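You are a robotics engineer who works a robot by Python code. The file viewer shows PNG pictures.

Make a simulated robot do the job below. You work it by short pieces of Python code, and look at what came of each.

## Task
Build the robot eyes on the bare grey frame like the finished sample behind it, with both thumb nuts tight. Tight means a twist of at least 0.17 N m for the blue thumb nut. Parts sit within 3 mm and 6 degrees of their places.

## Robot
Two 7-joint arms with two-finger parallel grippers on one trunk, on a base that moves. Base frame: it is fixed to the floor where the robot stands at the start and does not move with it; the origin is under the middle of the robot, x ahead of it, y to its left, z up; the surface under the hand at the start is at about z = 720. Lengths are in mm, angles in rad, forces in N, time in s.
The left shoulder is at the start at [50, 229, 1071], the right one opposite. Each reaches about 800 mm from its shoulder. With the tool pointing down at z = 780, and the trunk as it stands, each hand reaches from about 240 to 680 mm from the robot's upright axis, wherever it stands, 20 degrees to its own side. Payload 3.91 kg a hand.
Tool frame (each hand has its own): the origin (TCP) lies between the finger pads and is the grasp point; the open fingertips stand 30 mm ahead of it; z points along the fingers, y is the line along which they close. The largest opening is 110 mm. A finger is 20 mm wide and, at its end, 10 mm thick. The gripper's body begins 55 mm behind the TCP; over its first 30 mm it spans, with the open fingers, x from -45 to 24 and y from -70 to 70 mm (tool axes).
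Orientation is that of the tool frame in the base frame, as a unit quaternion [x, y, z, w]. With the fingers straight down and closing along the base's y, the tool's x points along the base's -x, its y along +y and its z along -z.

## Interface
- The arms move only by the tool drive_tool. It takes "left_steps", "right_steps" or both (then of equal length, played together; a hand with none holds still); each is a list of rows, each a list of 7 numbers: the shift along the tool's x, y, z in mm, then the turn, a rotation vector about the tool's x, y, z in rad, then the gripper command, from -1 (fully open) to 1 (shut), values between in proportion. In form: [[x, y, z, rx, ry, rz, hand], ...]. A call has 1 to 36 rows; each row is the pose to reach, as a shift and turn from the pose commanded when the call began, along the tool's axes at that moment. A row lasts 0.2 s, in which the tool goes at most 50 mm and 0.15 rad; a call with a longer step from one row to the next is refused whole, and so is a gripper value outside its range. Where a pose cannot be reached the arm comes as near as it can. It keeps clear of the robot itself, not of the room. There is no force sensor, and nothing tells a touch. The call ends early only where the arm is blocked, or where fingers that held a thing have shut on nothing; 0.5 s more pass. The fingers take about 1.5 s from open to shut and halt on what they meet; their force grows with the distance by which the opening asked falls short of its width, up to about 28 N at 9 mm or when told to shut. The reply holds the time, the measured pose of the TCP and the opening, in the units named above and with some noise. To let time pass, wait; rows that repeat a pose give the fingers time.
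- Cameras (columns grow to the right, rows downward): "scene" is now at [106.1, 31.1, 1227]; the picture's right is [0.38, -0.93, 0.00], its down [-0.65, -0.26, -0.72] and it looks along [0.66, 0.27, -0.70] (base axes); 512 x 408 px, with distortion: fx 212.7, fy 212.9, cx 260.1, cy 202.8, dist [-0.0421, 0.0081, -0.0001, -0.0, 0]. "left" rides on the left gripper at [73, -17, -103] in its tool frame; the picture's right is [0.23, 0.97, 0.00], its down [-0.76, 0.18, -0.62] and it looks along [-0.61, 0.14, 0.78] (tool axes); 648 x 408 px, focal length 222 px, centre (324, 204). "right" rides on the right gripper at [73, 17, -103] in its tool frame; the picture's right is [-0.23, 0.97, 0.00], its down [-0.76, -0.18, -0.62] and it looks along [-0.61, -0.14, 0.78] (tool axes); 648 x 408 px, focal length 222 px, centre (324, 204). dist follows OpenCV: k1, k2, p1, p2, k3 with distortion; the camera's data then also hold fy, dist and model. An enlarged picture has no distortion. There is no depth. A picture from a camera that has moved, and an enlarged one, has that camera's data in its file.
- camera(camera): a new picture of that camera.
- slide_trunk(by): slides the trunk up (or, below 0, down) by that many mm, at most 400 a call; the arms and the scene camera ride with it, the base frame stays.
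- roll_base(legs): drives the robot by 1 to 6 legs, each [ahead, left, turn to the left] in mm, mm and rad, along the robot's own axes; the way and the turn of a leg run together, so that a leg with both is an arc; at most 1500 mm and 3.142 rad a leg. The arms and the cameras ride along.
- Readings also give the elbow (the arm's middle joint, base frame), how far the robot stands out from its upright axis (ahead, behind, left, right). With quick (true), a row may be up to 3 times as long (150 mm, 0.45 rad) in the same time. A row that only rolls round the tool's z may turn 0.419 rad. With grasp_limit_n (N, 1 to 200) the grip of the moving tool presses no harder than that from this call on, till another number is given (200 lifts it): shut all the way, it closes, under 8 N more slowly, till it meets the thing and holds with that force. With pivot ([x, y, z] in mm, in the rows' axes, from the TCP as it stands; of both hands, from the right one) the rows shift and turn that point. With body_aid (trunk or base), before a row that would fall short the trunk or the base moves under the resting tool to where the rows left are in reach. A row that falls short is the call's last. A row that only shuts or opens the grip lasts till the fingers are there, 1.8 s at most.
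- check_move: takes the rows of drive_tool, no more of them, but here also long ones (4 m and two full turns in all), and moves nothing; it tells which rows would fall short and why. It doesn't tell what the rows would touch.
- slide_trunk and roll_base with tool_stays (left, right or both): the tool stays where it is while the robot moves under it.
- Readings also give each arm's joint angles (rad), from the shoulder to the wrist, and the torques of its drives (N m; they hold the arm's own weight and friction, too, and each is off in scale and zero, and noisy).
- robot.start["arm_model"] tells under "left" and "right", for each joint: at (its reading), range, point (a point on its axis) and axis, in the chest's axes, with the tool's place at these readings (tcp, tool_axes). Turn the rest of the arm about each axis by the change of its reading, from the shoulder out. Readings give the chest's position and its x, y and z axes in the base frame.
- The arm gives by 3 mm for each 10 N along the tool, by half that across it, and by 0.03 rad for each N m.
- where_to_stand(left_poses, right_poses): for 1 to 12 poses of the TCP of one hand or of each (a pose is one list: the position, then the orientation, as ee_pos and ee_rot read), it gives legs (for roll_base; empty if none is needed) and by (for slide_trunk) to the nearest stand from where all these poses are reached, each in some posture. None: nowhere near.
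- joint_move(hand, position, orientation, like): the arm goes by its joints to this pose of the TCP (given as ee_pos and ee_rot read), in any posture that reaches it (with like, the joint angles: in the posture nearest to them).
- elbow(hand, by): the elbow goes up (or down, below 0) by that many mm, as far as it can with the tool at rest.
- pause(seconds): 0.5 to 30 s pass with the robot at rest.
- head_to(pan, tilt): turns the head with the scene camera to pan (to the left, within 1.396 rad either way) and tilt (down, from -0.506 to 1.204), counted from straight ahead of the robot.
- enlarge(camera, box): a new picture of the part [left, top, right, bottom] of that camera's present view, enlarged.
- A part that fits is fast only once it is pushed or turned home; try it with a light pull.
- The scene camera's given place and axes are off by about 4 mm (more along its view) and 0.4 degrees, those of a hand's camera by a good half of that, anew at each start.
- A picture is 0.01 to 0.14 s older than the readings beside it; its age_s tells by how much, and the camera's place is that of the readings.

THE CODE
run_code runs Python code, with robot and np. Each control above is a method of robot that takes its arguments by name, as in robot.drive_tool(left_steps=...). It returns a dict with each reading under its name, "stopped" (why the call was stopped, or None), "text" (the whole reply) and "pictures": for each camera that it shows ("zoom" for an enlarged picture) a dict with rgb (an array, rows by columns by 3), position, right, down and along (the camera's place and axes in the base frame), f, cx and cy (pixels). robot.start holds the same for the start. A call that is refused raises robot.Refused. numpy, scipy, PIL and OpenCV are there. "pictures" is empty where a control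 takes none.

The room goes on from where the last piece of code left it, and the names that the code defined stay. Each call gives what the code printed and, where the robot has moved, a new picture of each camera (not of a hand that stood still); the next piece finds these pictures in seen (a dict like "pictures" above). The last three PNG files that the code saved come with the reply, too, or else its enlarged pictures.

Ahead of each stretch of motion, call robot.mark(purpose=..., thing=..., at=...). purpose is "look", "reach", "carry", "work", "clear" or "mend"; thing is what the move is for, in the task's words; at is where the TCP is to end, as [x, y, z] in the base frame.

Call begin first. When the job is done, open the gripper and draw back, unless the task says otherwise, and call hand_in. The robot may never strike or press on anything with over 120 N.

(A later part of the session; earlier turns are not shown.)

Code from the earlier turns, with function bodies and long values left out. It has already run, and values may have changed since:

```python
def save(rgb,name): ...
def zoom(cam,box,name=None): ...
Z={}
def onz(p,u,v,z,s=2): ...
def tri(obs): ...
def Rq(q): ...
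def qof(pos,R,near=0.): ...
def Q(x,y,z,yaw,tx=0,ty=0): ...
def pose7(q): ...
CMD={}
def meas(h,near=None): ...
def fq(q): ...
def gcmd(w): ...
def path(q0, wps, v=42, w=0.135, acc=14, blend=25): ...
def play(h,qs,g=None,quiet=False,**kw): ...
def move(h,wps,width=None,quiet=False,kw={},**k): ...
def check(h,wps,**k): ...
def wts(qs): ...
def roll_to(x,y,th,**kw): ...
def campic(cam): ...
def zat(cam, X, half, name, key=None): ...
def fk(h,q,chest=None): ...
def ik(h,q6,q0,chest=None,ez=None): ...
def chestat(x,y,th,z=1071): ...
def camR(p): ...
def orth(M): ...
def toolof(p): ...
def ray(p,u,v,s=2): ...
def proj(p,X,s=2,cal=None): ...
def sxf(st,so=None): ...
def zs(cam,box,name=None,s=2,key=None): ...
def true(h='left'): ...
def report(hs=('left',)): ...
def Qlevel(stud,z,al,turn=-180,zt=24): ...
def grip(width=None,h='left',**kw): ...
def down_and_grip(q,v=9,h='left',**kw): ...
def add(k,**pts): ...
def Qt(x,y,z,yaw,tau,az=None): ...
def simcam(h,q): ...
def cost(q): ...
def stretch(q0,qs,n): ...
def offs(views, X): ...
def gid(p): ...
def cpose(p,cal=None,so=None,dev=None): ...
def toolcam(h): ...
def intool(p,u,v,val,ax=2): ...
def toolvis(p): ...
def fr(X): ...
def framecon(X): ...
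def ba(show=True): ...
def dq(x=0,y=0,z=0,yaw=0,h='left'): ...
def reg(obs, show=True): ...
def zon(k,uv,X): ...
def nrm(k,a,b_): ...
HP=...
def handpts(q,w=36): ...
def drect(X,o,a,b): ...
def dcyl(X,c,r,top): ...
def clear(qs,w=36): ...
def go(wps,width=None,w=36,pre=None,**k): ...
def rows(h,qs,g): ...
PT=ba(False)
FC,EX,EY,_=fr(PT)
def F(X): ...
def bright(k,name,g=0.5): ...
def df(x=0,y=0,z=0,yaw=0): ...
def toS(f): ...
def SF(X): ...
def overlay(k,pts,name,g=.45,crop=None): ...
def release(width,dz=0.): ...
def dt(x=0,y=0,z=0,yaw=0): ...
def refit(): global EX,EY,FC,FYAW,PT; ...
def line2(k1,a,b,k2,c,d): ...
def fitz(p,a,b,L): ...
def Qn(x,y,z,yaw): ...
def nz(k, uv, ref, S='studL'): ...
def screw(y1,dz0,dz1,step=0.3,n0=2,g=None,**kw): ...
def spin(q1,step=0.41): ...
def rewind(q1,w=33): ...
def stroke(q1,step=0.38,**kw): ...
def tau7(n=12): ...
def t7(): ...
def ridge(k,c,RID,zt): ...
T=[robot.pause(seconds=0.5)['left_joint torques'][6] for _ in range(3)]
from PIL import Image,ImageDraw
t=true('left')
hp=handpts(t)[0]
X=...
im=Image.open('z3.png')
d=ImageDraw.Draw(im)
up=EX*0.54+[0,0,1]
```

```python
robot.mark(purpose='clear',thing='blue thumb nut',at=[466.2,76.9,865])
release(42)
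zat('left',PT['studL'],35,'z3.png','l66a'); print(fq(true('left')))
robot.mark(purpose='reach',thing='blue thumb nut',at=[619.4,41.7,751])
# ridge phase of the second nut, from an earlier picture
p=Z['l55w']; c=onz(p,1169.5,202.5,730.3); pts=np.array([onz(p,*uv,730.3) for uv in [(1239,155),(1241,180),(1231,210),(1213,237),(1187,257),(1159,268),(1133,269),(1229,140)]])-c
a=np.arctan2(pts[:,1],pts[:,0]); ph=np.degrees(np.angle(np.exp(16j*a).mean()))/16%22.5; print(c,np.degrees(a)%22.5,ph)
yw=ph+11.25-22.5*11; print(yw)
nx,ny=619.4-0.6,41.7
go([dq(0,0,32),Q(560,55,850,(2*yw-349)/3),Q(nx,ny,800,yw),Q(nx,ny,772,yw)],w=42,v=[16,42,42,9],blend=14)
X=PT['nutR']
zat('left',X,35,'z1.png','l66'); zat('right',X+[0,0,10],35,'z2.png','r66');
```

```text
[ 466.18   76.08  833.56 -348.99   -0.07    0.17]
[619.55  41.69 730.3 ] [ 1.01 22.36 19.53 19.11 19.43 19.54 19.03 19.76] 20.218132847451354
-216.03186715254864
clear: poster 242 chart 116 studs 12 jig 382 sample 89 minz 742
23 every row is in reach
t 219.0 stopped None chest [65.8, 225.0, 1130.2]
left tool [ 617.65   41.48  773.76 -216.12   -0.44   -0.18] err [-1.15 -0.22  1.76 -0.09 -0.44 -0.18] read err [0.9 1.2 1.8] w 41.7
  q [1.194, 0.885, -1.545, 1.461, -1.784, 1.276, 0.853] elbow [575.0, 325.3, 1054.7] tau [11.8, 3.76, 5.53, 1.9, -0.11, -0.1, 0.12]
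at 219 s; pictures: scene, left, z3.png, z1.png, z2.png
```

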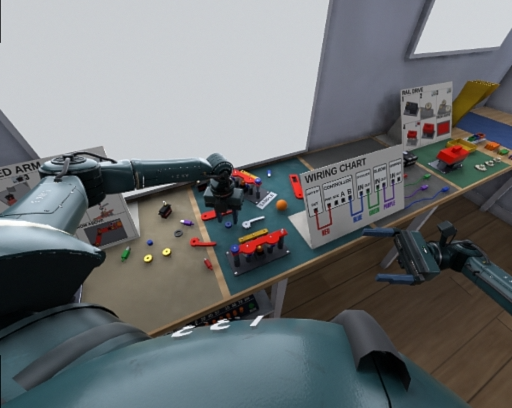

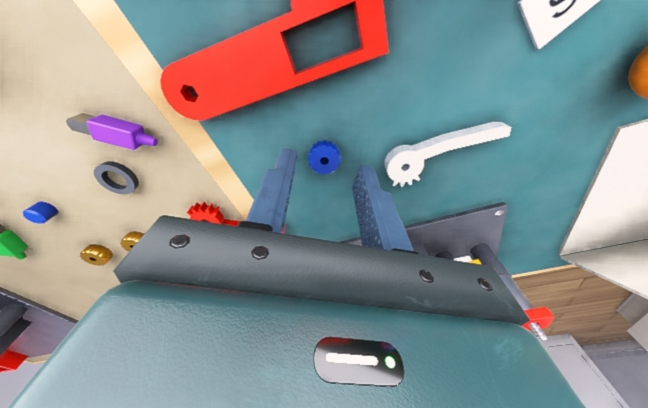

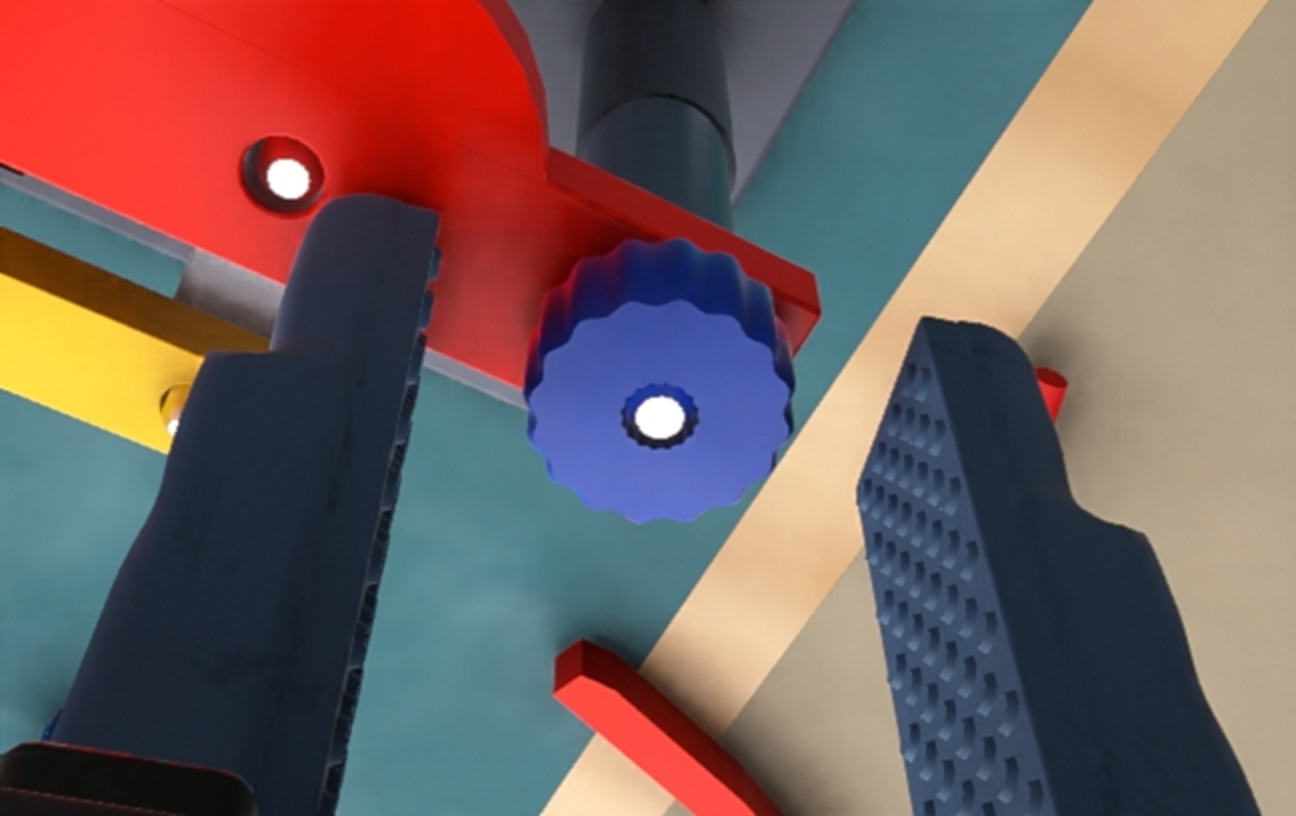

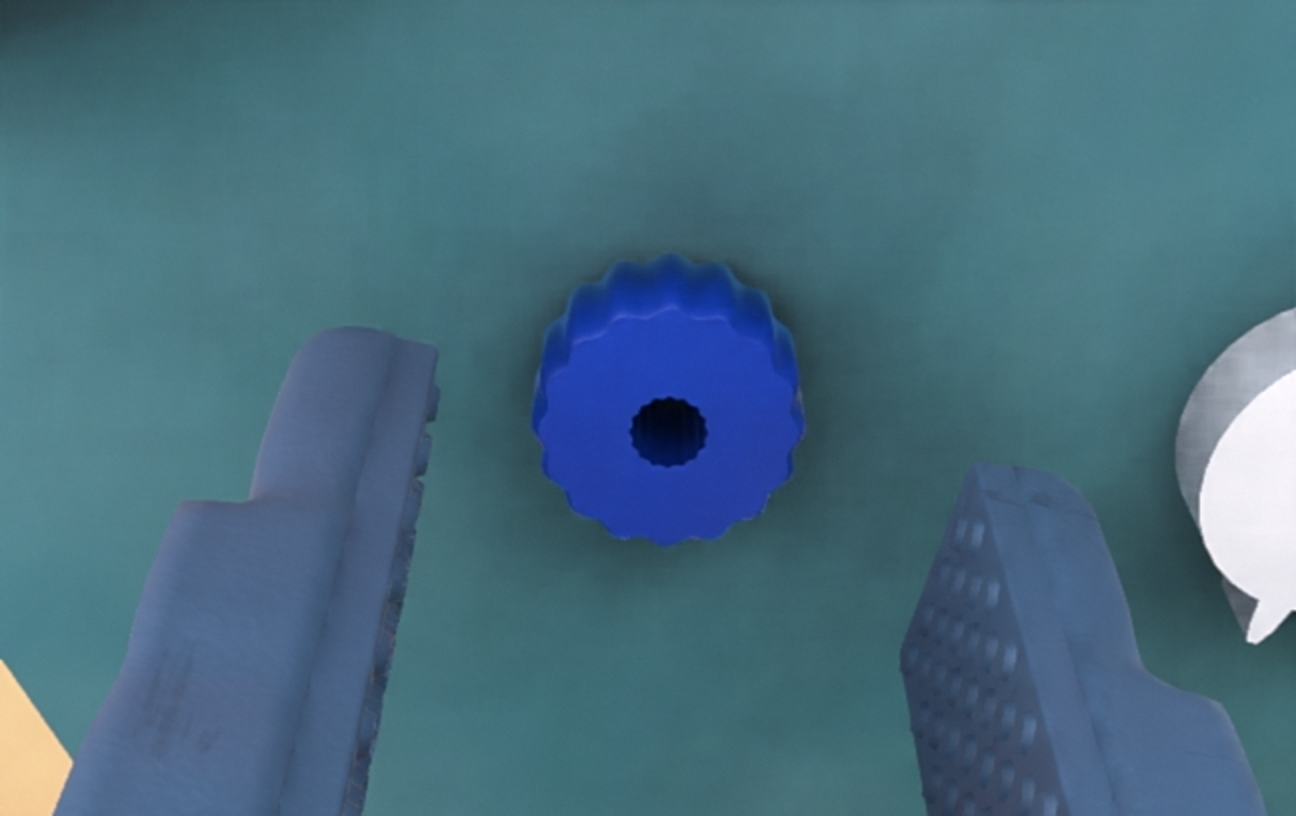

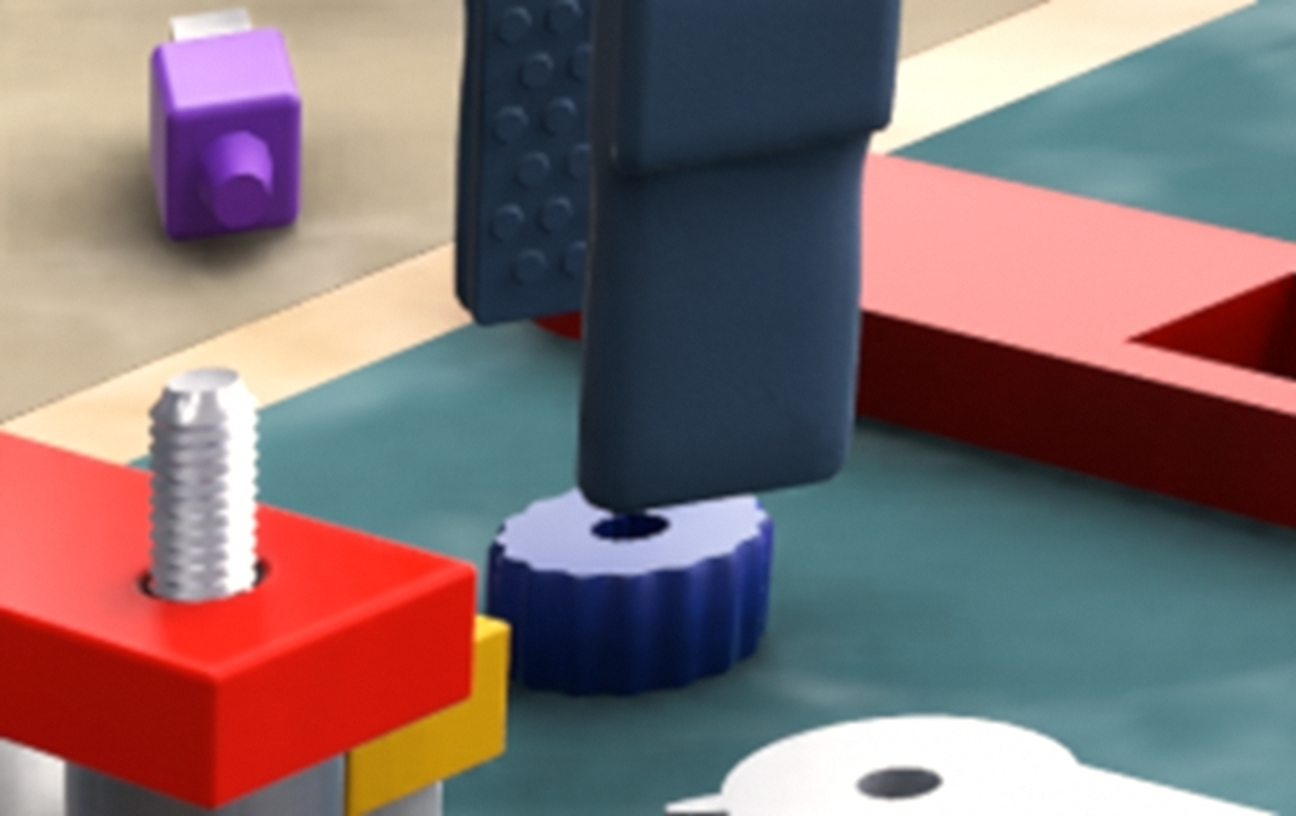

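```python
ridge('l66a',(659.5,416),[(586,319),(633,301),(686,300),(735,318),(732,505),(687,521),(636,521),(589,505)],21.6)
ridge('l66',(668.5,432),[(620,318),(673,308),(725,320),(770,348),(756,516),(714,540),(665,546),(616,538),(573,512)],43.5)
c=intool(Z['l66'],668.5,432,43.5)
down_and_grip(dt(0.5*c[0]-0.4,0.5*c[1],-20.8),v=8)
X=PT['nutR']
zat('left',X,35,'z1.png','l67'); zat('right',X+[0,0,10],35,'z2.png','r67');
```

```text
l66a centre [-0.88 -0.04 21.6 ] r 11.39 phase 20.1
l66 centre [-0.42 -1.1  43.5 ] r 11.53 phase 11.2
t 220.7 stopped None chest [65.8, 225.0, 1130.2]
left tool [ 618.63   42.8   752.11 -216.19   -0.36   -0.09] err [-0.01  0.3   0.91 -0.16 -0.36 -0.09] read err [0.97 0.1  0.7 ] w 22.5
  q [1.157, 0.866, -1.553, 1.426, -1.799, 1.234, 0.845] elbow [573.1, 321.9, 1042.1] tau [11.87, 3.19, 5.62, 1.65, -0.08, -0.07, 0.11]
at 221 s; pictures: scene, left, z1.png, z2.png
```

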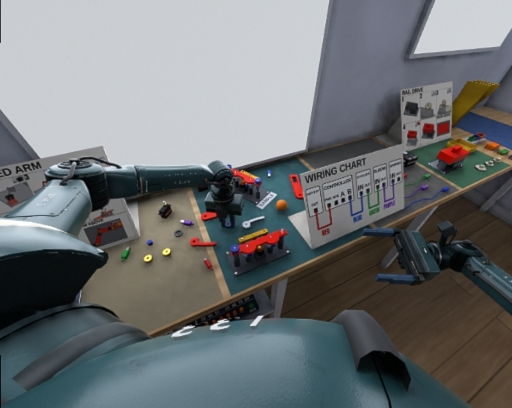

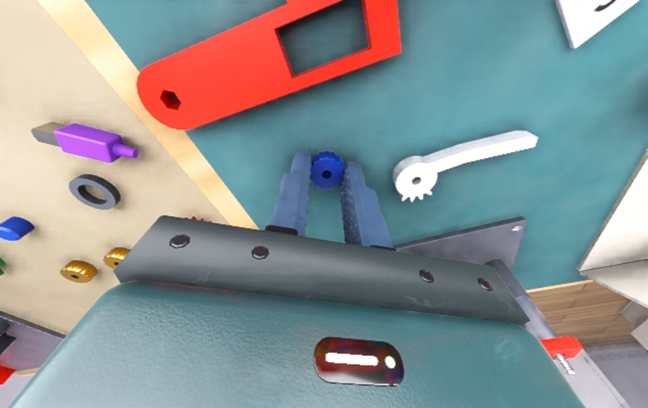

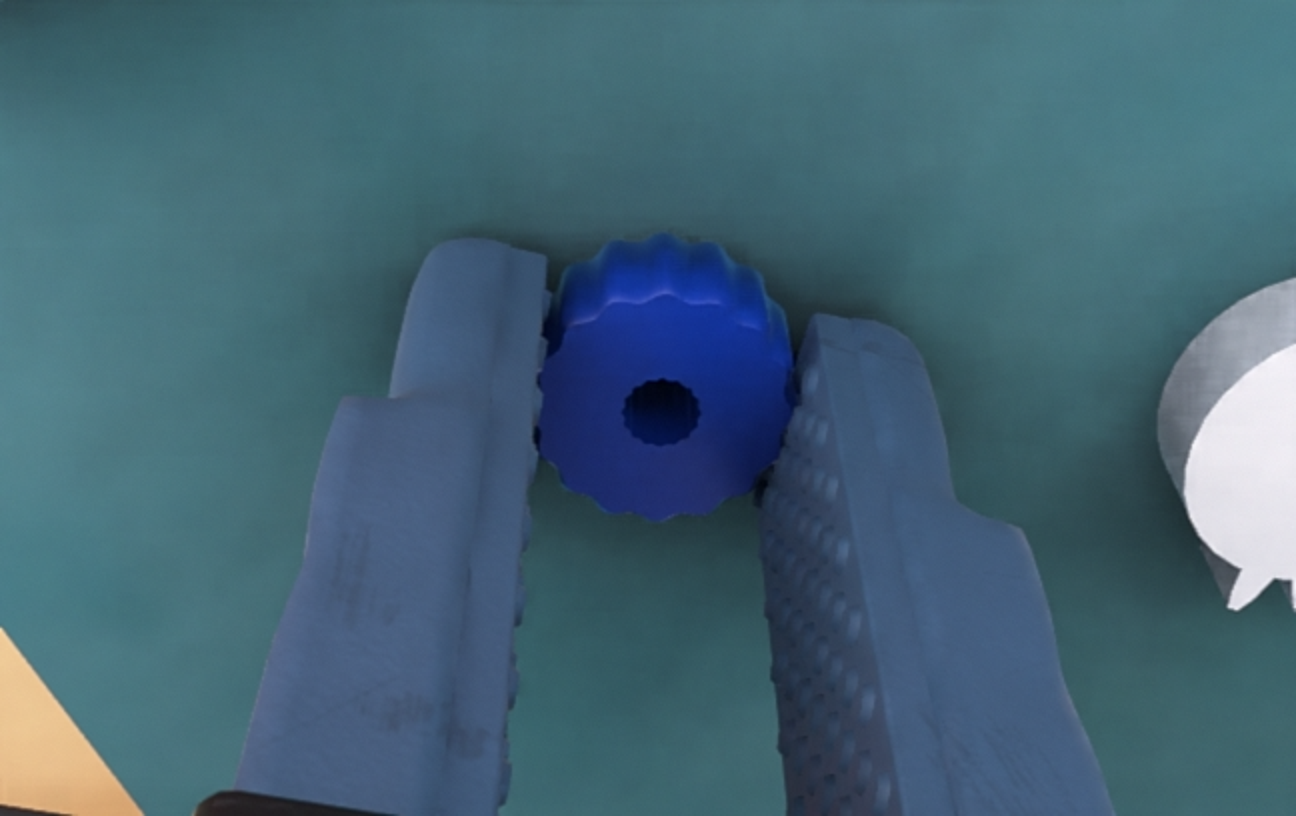

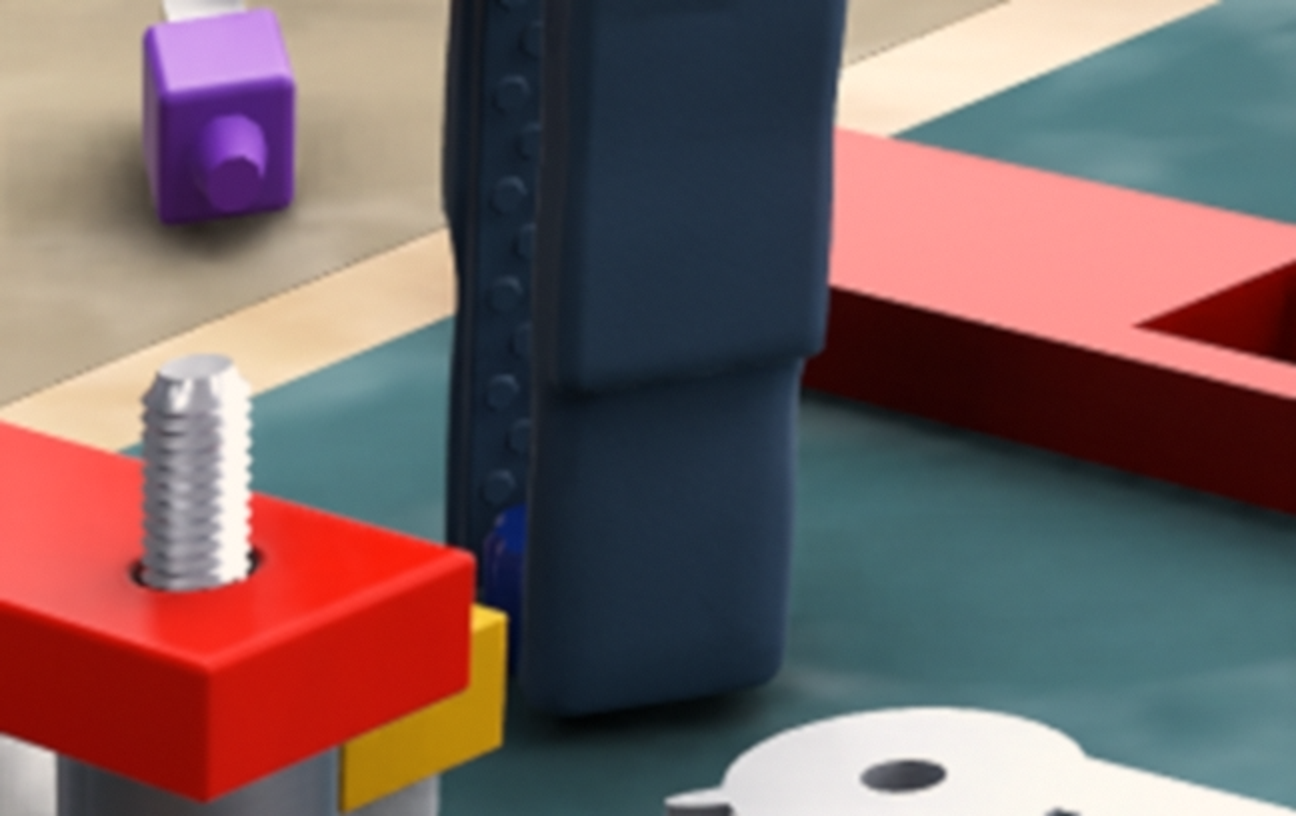

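```python
ridge('l67',(661.5,412),[(613,301),(666,293),(718,304),(762,331),(749,493),(708,515),(660,521),(611,514),(569,490)],21.8)
c=intool(Z['l67'],661.5,412,21.8); NO=np.array([c[0],c[1],0])
robot.mark(purpose='carry',thing='blue thumb nut',at=[458,-67,837])
sx,sy=458.2-0.6,-66.9-0.3
go([dq(0,0,45),Q(540,-5,872,-150),Qn(sx,sy,872,-124),Qn(sx,sy,848,-124)],w=23,v=[24,40,34,6],blend=18,acc=11)
X=PT['studR']
zat('left',X,45,'z1.png','l68'); zat('right',X+[0,0,5],30,'z2.png','r68'); zat('scene',X,70,'z3.png','s68');
```

```text
l67 centre [ 1.36 -0.04 21.8 ] r 11.49 phase 10.5
clear: poster 239 chart 36 studs 11 jig 391 sample 83 minz 730
20 every row is in reach
t 225.0 stopped None chest [65.8, 224.9, 1130.3]
left tool [ 456.16  -69.11  850.73 -124.32   -0.03    0.21] err [-0.72 -0.76  2.73 -0.32 -0.03  0.21] read err [ 0.32 -1.15  1.5 ] w 22.5
  q [1.283, 0.531, -1.464, 1.614, -1.817, 1.538, 2.925] elbow [551.6, 215.2, 1052.7] tau [12.43, 0.62, 5.99, 2.25, -0.09, -0.12, 0.1]
at 225 s; pictures: scene, left, z1.png, z2.png, z3.png
```

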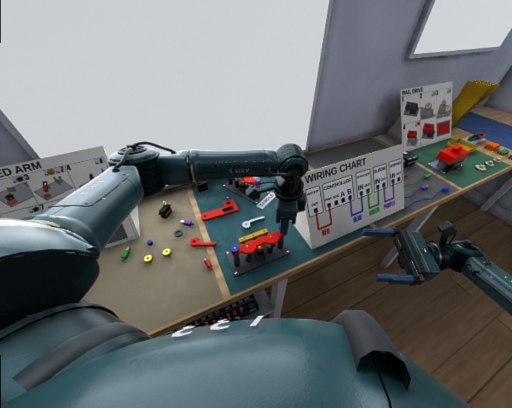

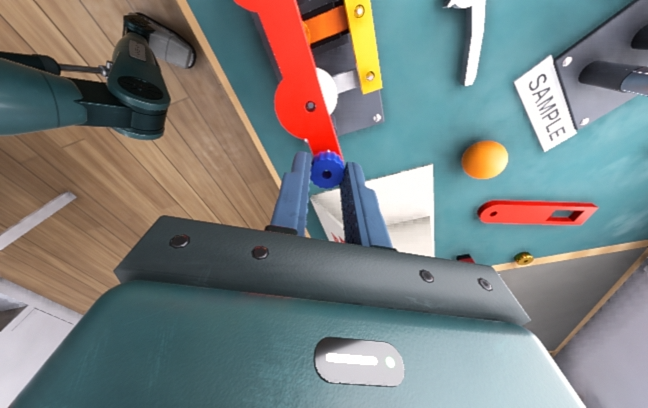

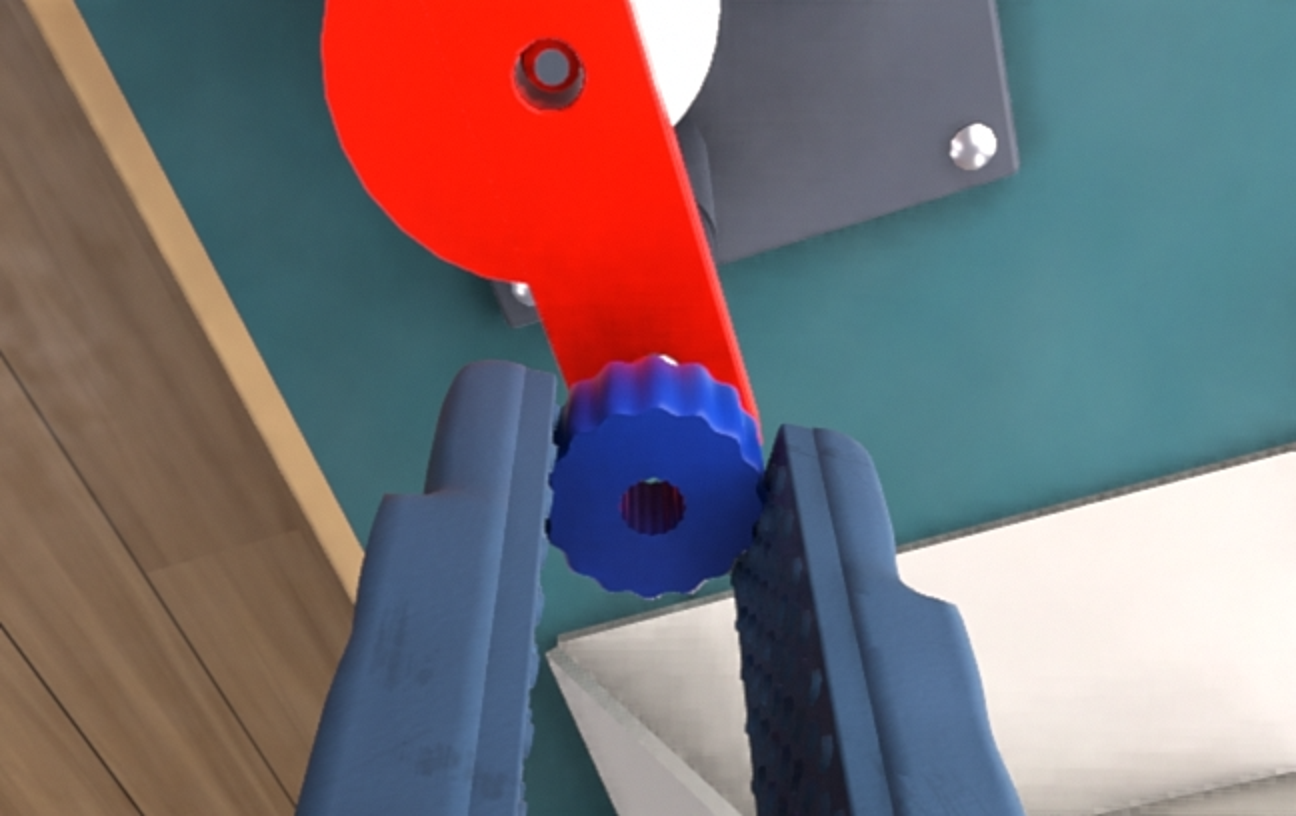

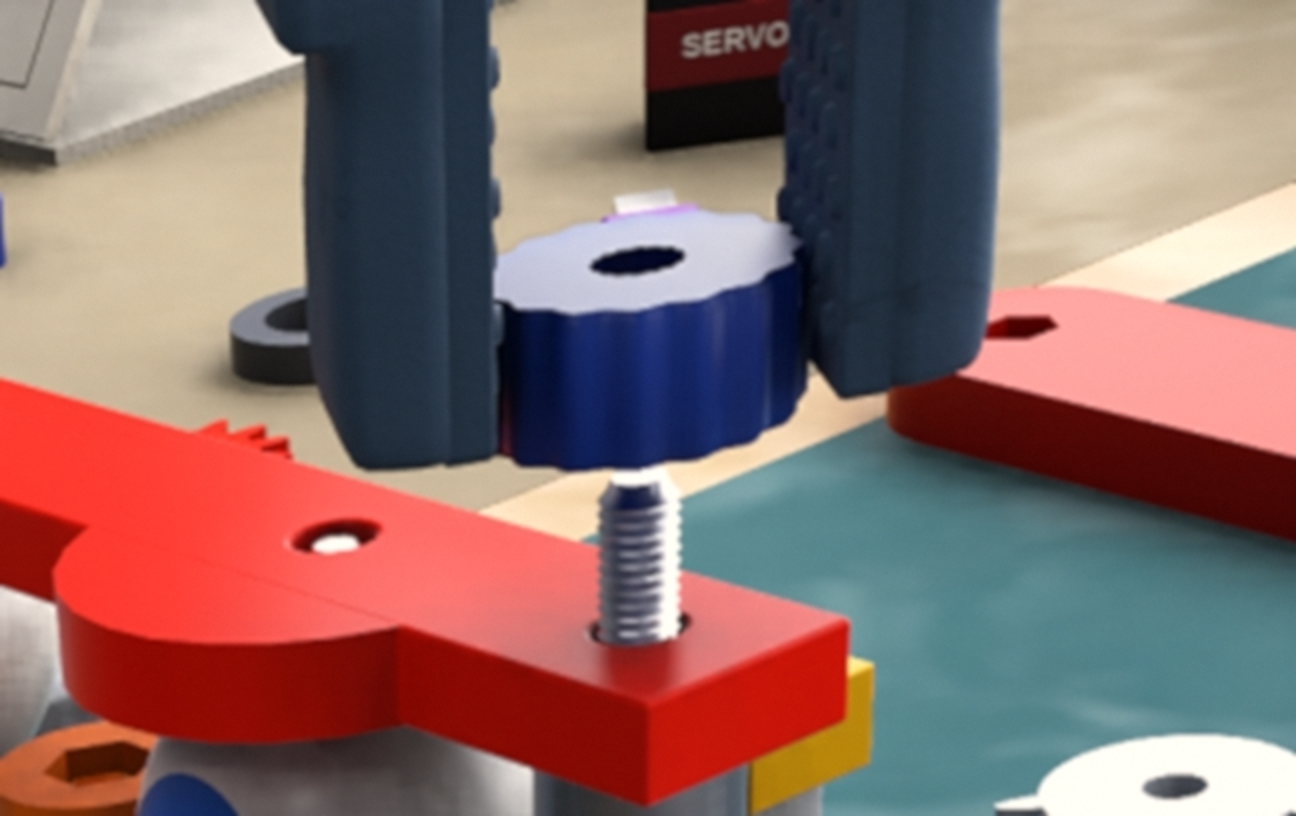

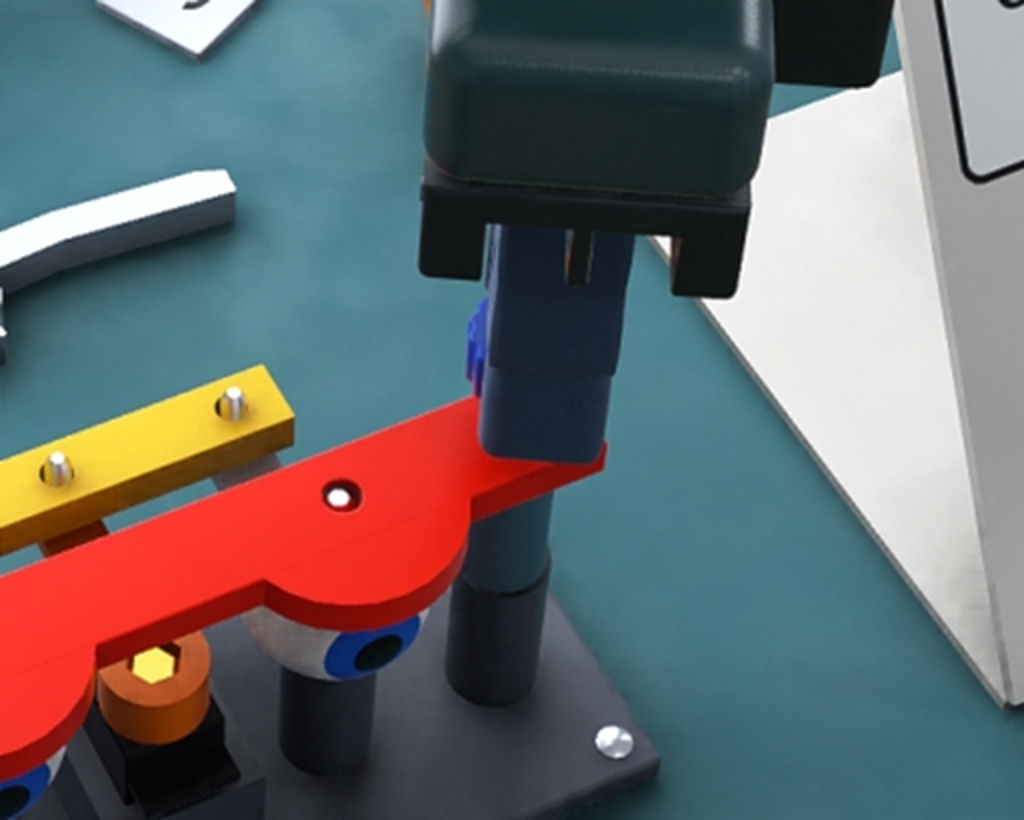

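```python
reg({'r68':{'studR':(639,477),'pinR':(336,544),'wgear':(1175,786)}})
reg({'l68':{'pinR':(551.5,68),'scrFR':(973,146)}})
reg({'s68':{'pinR':(338.5,497),'scrNR':(614.5,741)}})
X,e=tri([('l68',653.5,506.5),('r68',637,260)]); print(X-PT['studR'],e)
P,R=toolvis(Z['l68']); print(P,R.T@(X-P),P+R@[1.36,-0.04,21.8]-PT['studR'])
offs([('r68',(637,260),(639,477)),('l68',(653.5,506.5),(661,360))],PT['studR'])
o,d=ray(Z['s68'],467.5,340); n=np.array([d[1],-d[0]])/np.hypot(*d[:2]); print('nut left edge from stud axis',(o[:2]-PT['studR'][:2])@n,n)
```

```text
reg ['r68'] [ 0.19 -0.64 -0.04 -0.31 -0.26 -0.39] res [ 0.2 -0.3 -0.3  0.5  0.2 -0.1]
reg ['l68'] [ 0.51  0.41 -0.54  0.08  0.05 -0.14] res [ 0.3 -0.2 -0.5  0.3]
reg ['s68'] [-0.05  0.22 -0.12  0.14  0.06  0.06] res [-0.   0.1 -0.1  0. ]
[-1.03 -0.77 15.8 ] [0.08 0.08]
[456.65 -68.69 850.19] [ 1.18 -0.02 22.2 ] [-0.94 -0.61 16.2 ]
r68 az 44.9 off(left+) 0.24 z part 827.59 z target 812.15
l68 az -108.9 off(left+) -1.24 z part 829.83 z target 796.30
offset [-1.81 -1.47] res [ 0. -0.]
nut left edge from stud axis -10.405379589314753 [-0.59 -0.81]
at 225 s; pictures: none, as the robot has not moved
```

```python
move('left',[dq(0.75,0.55,-1),dq(0.75,0.55,-10.5)],v=[2,3],acc=3,blend=0.5)
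X=PT['studR']
zat('left',X,45,'z1.png','l69'); zat('right',X+[0,0,5],30,'z2.png','r69');
```

```text
t 226.4 stopped None chest [65.8, 224.8, 1130.3]
left tool [ 456.59  -67.6   838.43 -123.82   -0.11    0.2 ] err [-1.04  0.21  0.93  0.18 -0.11  0.2 ] read err [1.17 0.3  0.9 ] w 22.2
  q [1.264, 0.532, -1.471, 1.606, -1.834, 1.517, 2.927] elbow [551.5, 220.3, 1048.8] tau [13.34, 1.25, 6.15, 2.4, -0.13, 0.17, 0.12]
at 226 s; pictures: scene, left, z1.png, z2.png
```

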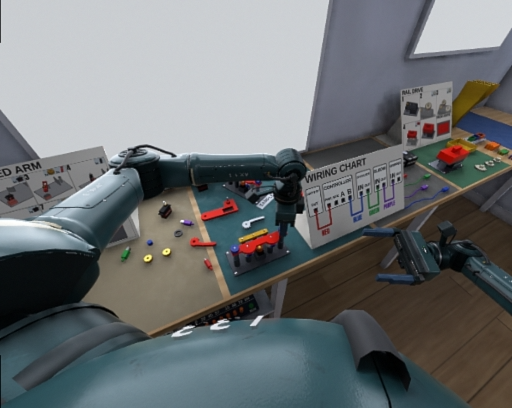

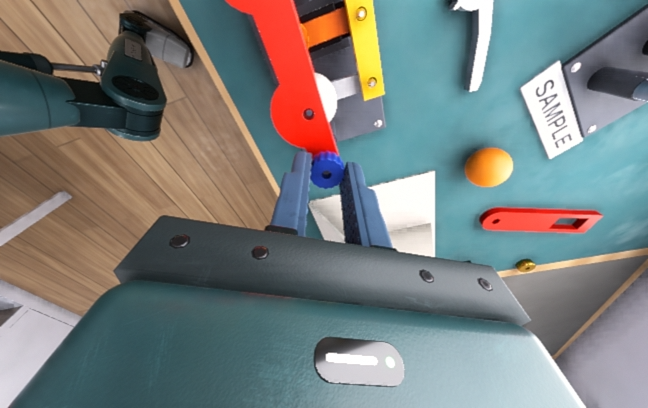

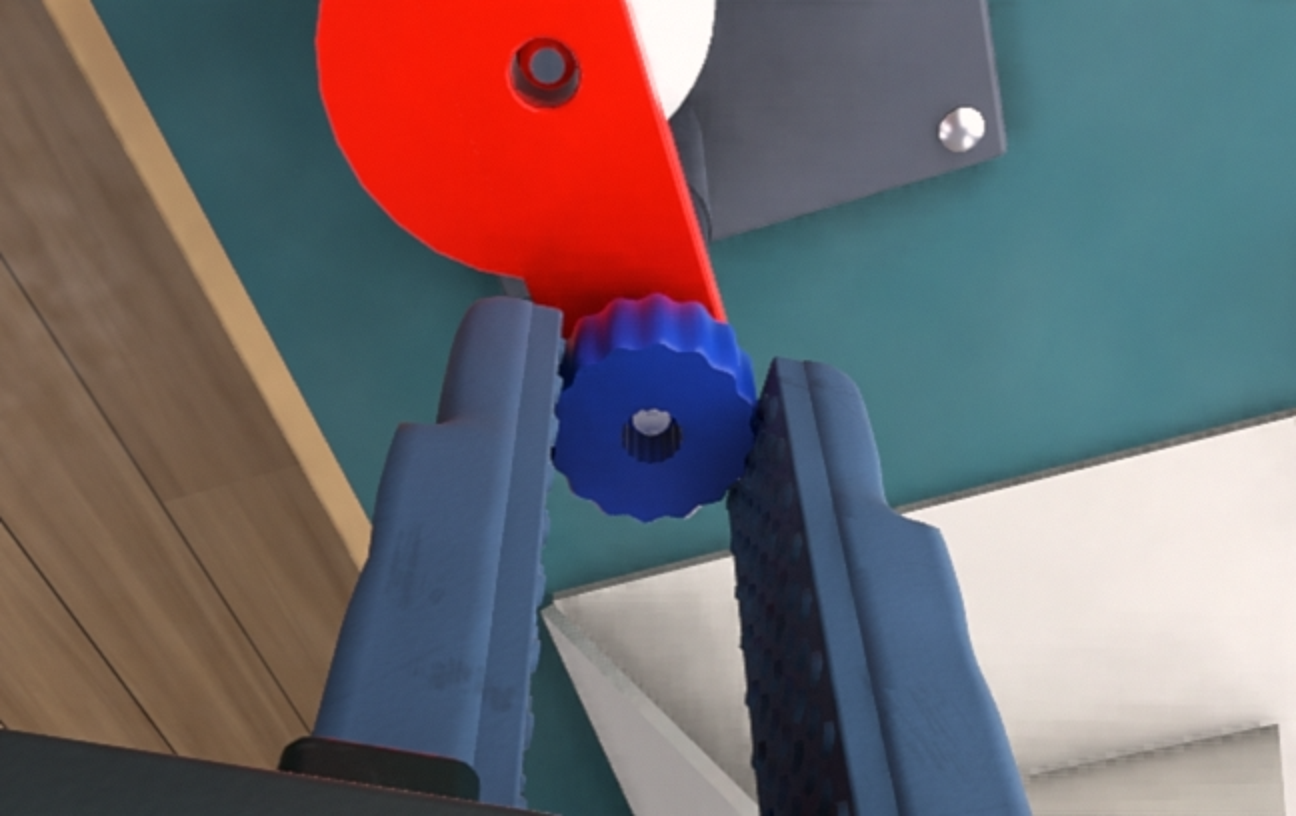

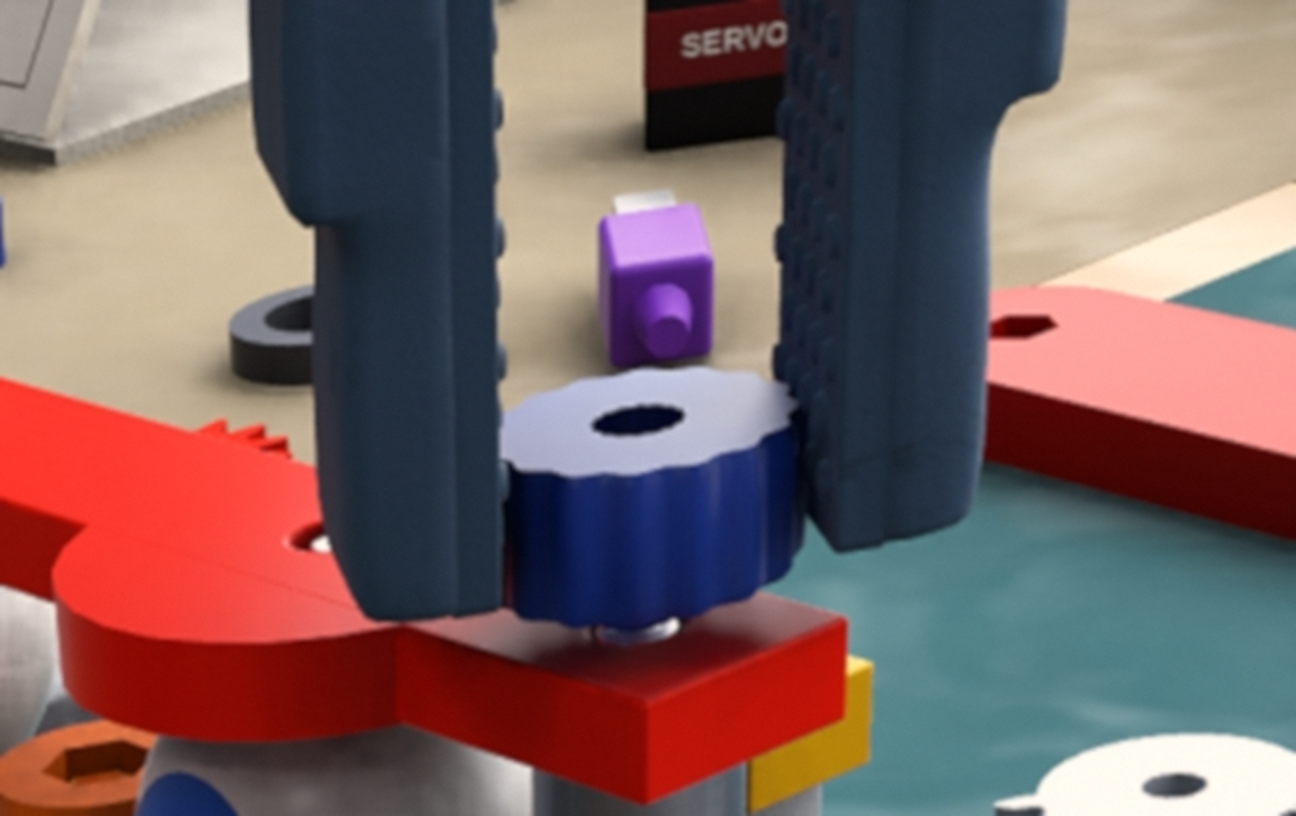

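```python
import itertools
ed=lambda P:np.vstack([a+(b-a)*np.linspace(0,1,12)[:,None] for a,b in itertools.combinations(P,2)])
HPd=np.vstack([ed(HP[24:32]),ed(HP[[0,1,8,9,10,11,18,19]]),ed(HP[20:24])]); up=EX*0.54+[0,0,1]
for z in (837,832):
    cl=[(drect(np.array([458.2,-66.9,z])+HPd@Rq(Q(0,0,0,y)).T,np.array([409,-153,720]),-EY*520,up*213),y) for y in range(-465,-120,4)]; print(min(cl))
assert min(cl)[0]>10
print(nz('r69',(638,420),(335,544),'studR'),nz('r68',(639,477),(336,544),'studR'))
q=CMD['left']; NC=q[:3]+Rq(q)@NO; print(NC)
robot.mark(purpose='work',thing='blue thumb nut',at=[458.2,-66.9,833])
NC[:2]+=[-0.2,-0.1]
screw(-461.5,-2.2,-0.7,step=0.34)
X=PT['studR']
zat('left',X,35,'z1.png','l70'); zat('right',X+[0,0,5],30,'z2.png','r70');
```

```text
(np.float64(18.17064400264724), -257)
(np.float64(15.099626384449406), -257)
816.1802814705112 812.0774754521277
[458.35 -66.65 837.5 ]
t 230.5 stopped None chest [65.7, 225.3, 1130.0]
left tool [ 457.51  -67.09  836.69 -461.57    0.08    0.01] err [-0.41  1.    2.09 -0.07  0.08  0.01] read err [-0.12 -0.21  2.  ] w 22.1
  q [1.473, 0.52, -1.763, 1.6, -1.665, 1.333, -2.934] elbow [558.1, 207.1, 1101.0] tau [12.81, -0.67, 5.58, 0.92, -0.02, -0.49, 0.08]
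at 230 s; pictures: scene, left, z1.png, z2.png
```

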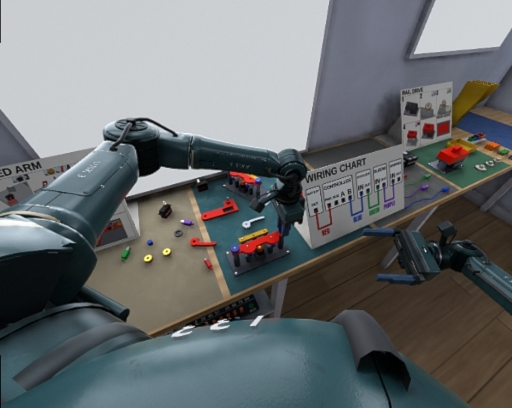

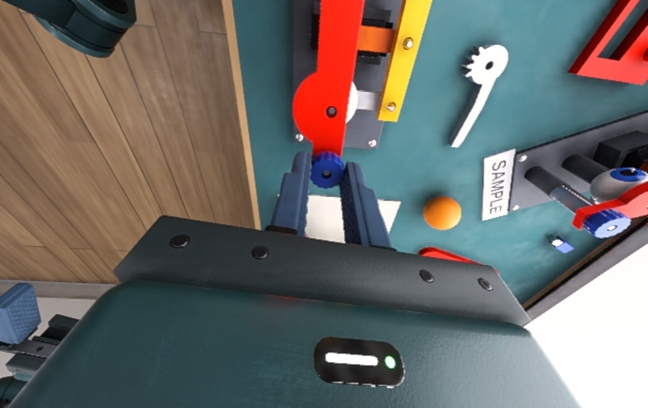

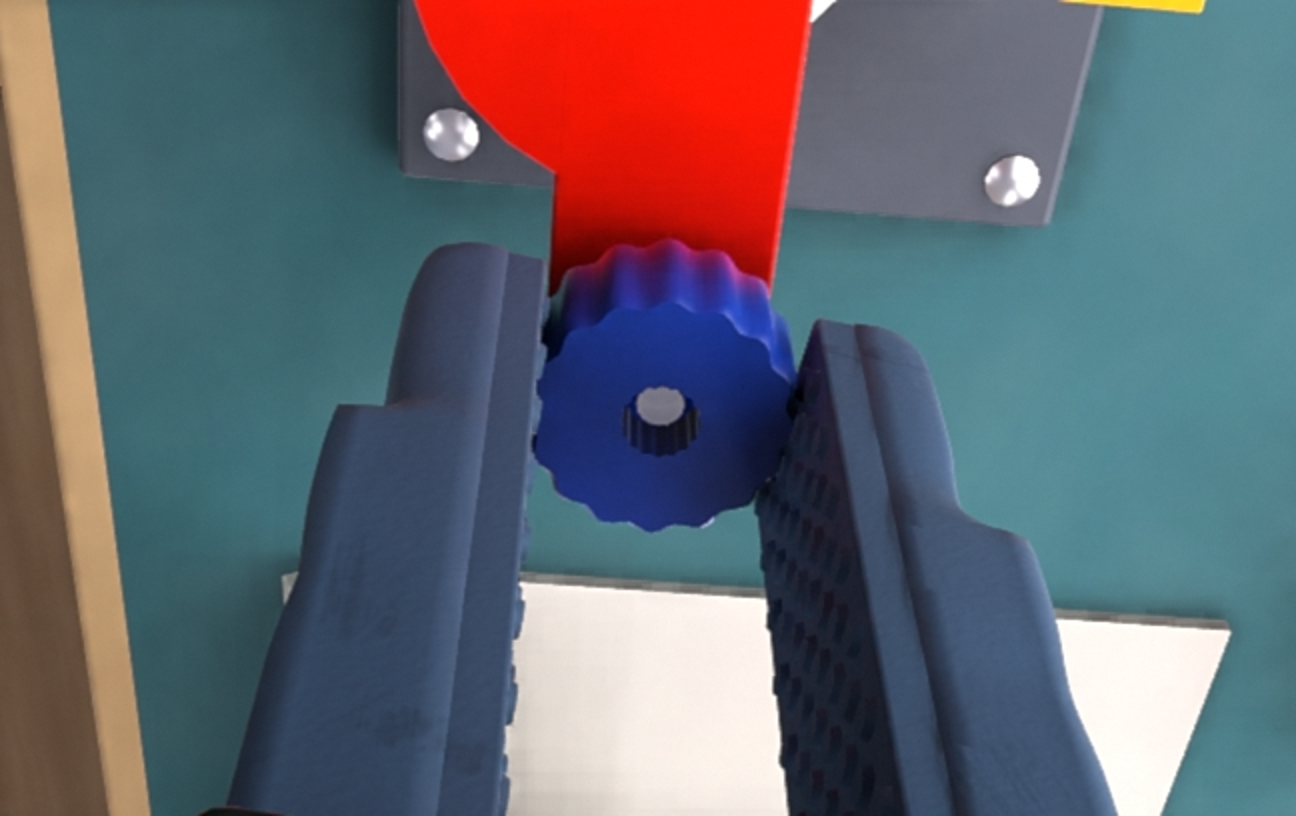

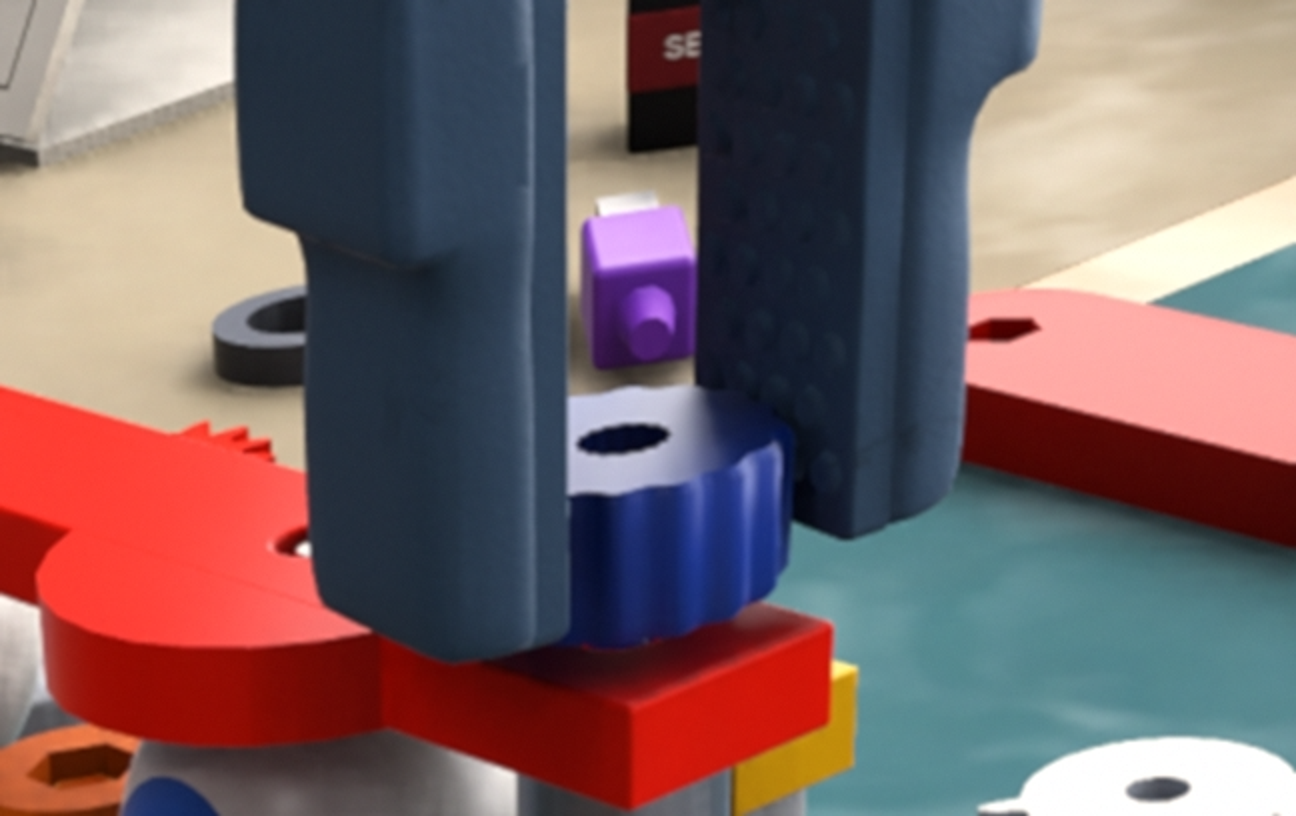

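```python
print(nz('r70',(623,438.5),(319,548),'studR'))
NO=np.zeros(3)
rewind(Q(458.3,-66.7,833.2,-124))
stroke(dq(-0.1,-0.2,-0.95,-337.5))
rewind(Q(458.3,-66.7,832.5,-124))
stroke(dq(-0.1,-0.2,-0.95,-337.5))
X=PT['studR']
zat('left',X,35,'z1.png','l71'); zat('right',X+[0,0,5],30,'z2.png','r71');
```

```text
815.1842385835889
t 234.6 stopped None chest [65.8, 225.0, 1130.1]
left tool [ 458.57  -67.47  834.11 -123.72   -0.24   -0.17] err [ 0.27 -0.77  0.91  0.28 -0.24 -0.17] read err [0.3 0.8 1. ] w 33.0
  q [1.255, 0.536, -1.473, 1.611, -1.848, 1.511, 2.932] elbow [550.0, 221.1, 1047.1] tau [12.89, 0.86, 5.96, 2.07, 0.02, -0.01, 0.04]
t 238.8 stopped None chest [65.8, 225.0, 1130.4]
left tool [ 458.14  -68.42  833.76 -461.55    0.18    0.18] err [-0.06 -1.52  1.51 -0.05  0.18  0.18] read err [ 0.8  -0.4   1.15] w 22.8
  q [1.471, 0.52, -1.772, 1.599, -1.665, 1.326, -2.937] elbow [556.8, 205.6, 1099.9] tau [13.23, -0.01, 6.1, 1.72, -0.03, -0.41, 0.11]
t 242.9 stopped None chest [65.8, 225.0, 1130.3]
left tool [ 457.54  -67.43  833.97 -123.8    -0.12    0.25] err [-0.76 -0.73  1.47  0.2  -0.12  0.25] read err [ 0.9 -0.8  2.5] w 32.5
  q [1.25, 0.532, -1.466, 1.604, -1.847, 1.515, 2.925] elbow [553.4, 219.9, 1046.0] tau [12.91, 0.3, 5.84, 2.32, -0.06, -0.06, 0.13]
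t 247.1 stopped None chest [66.0, 224.9, 1130.7]
left tool [ 459.36  -68.24  833.29 -461.73    0.      0.26] err [ 1.16 -1.34  1.74 -0.23  0.    0.26] read err [ 2.1  -0.3   1.75] w 22.2
  q [1.468, 0.522, -1.768, 1.6, -1.669, 1.321, -2.939] elbow [555.9, 204.2, 1096.4] tau [12.44, -0.85, 5.86, 2.16, 0.54, -0.13, 0.04]
at 247 s; pictures: scene, left, z1.png, z2.png
```

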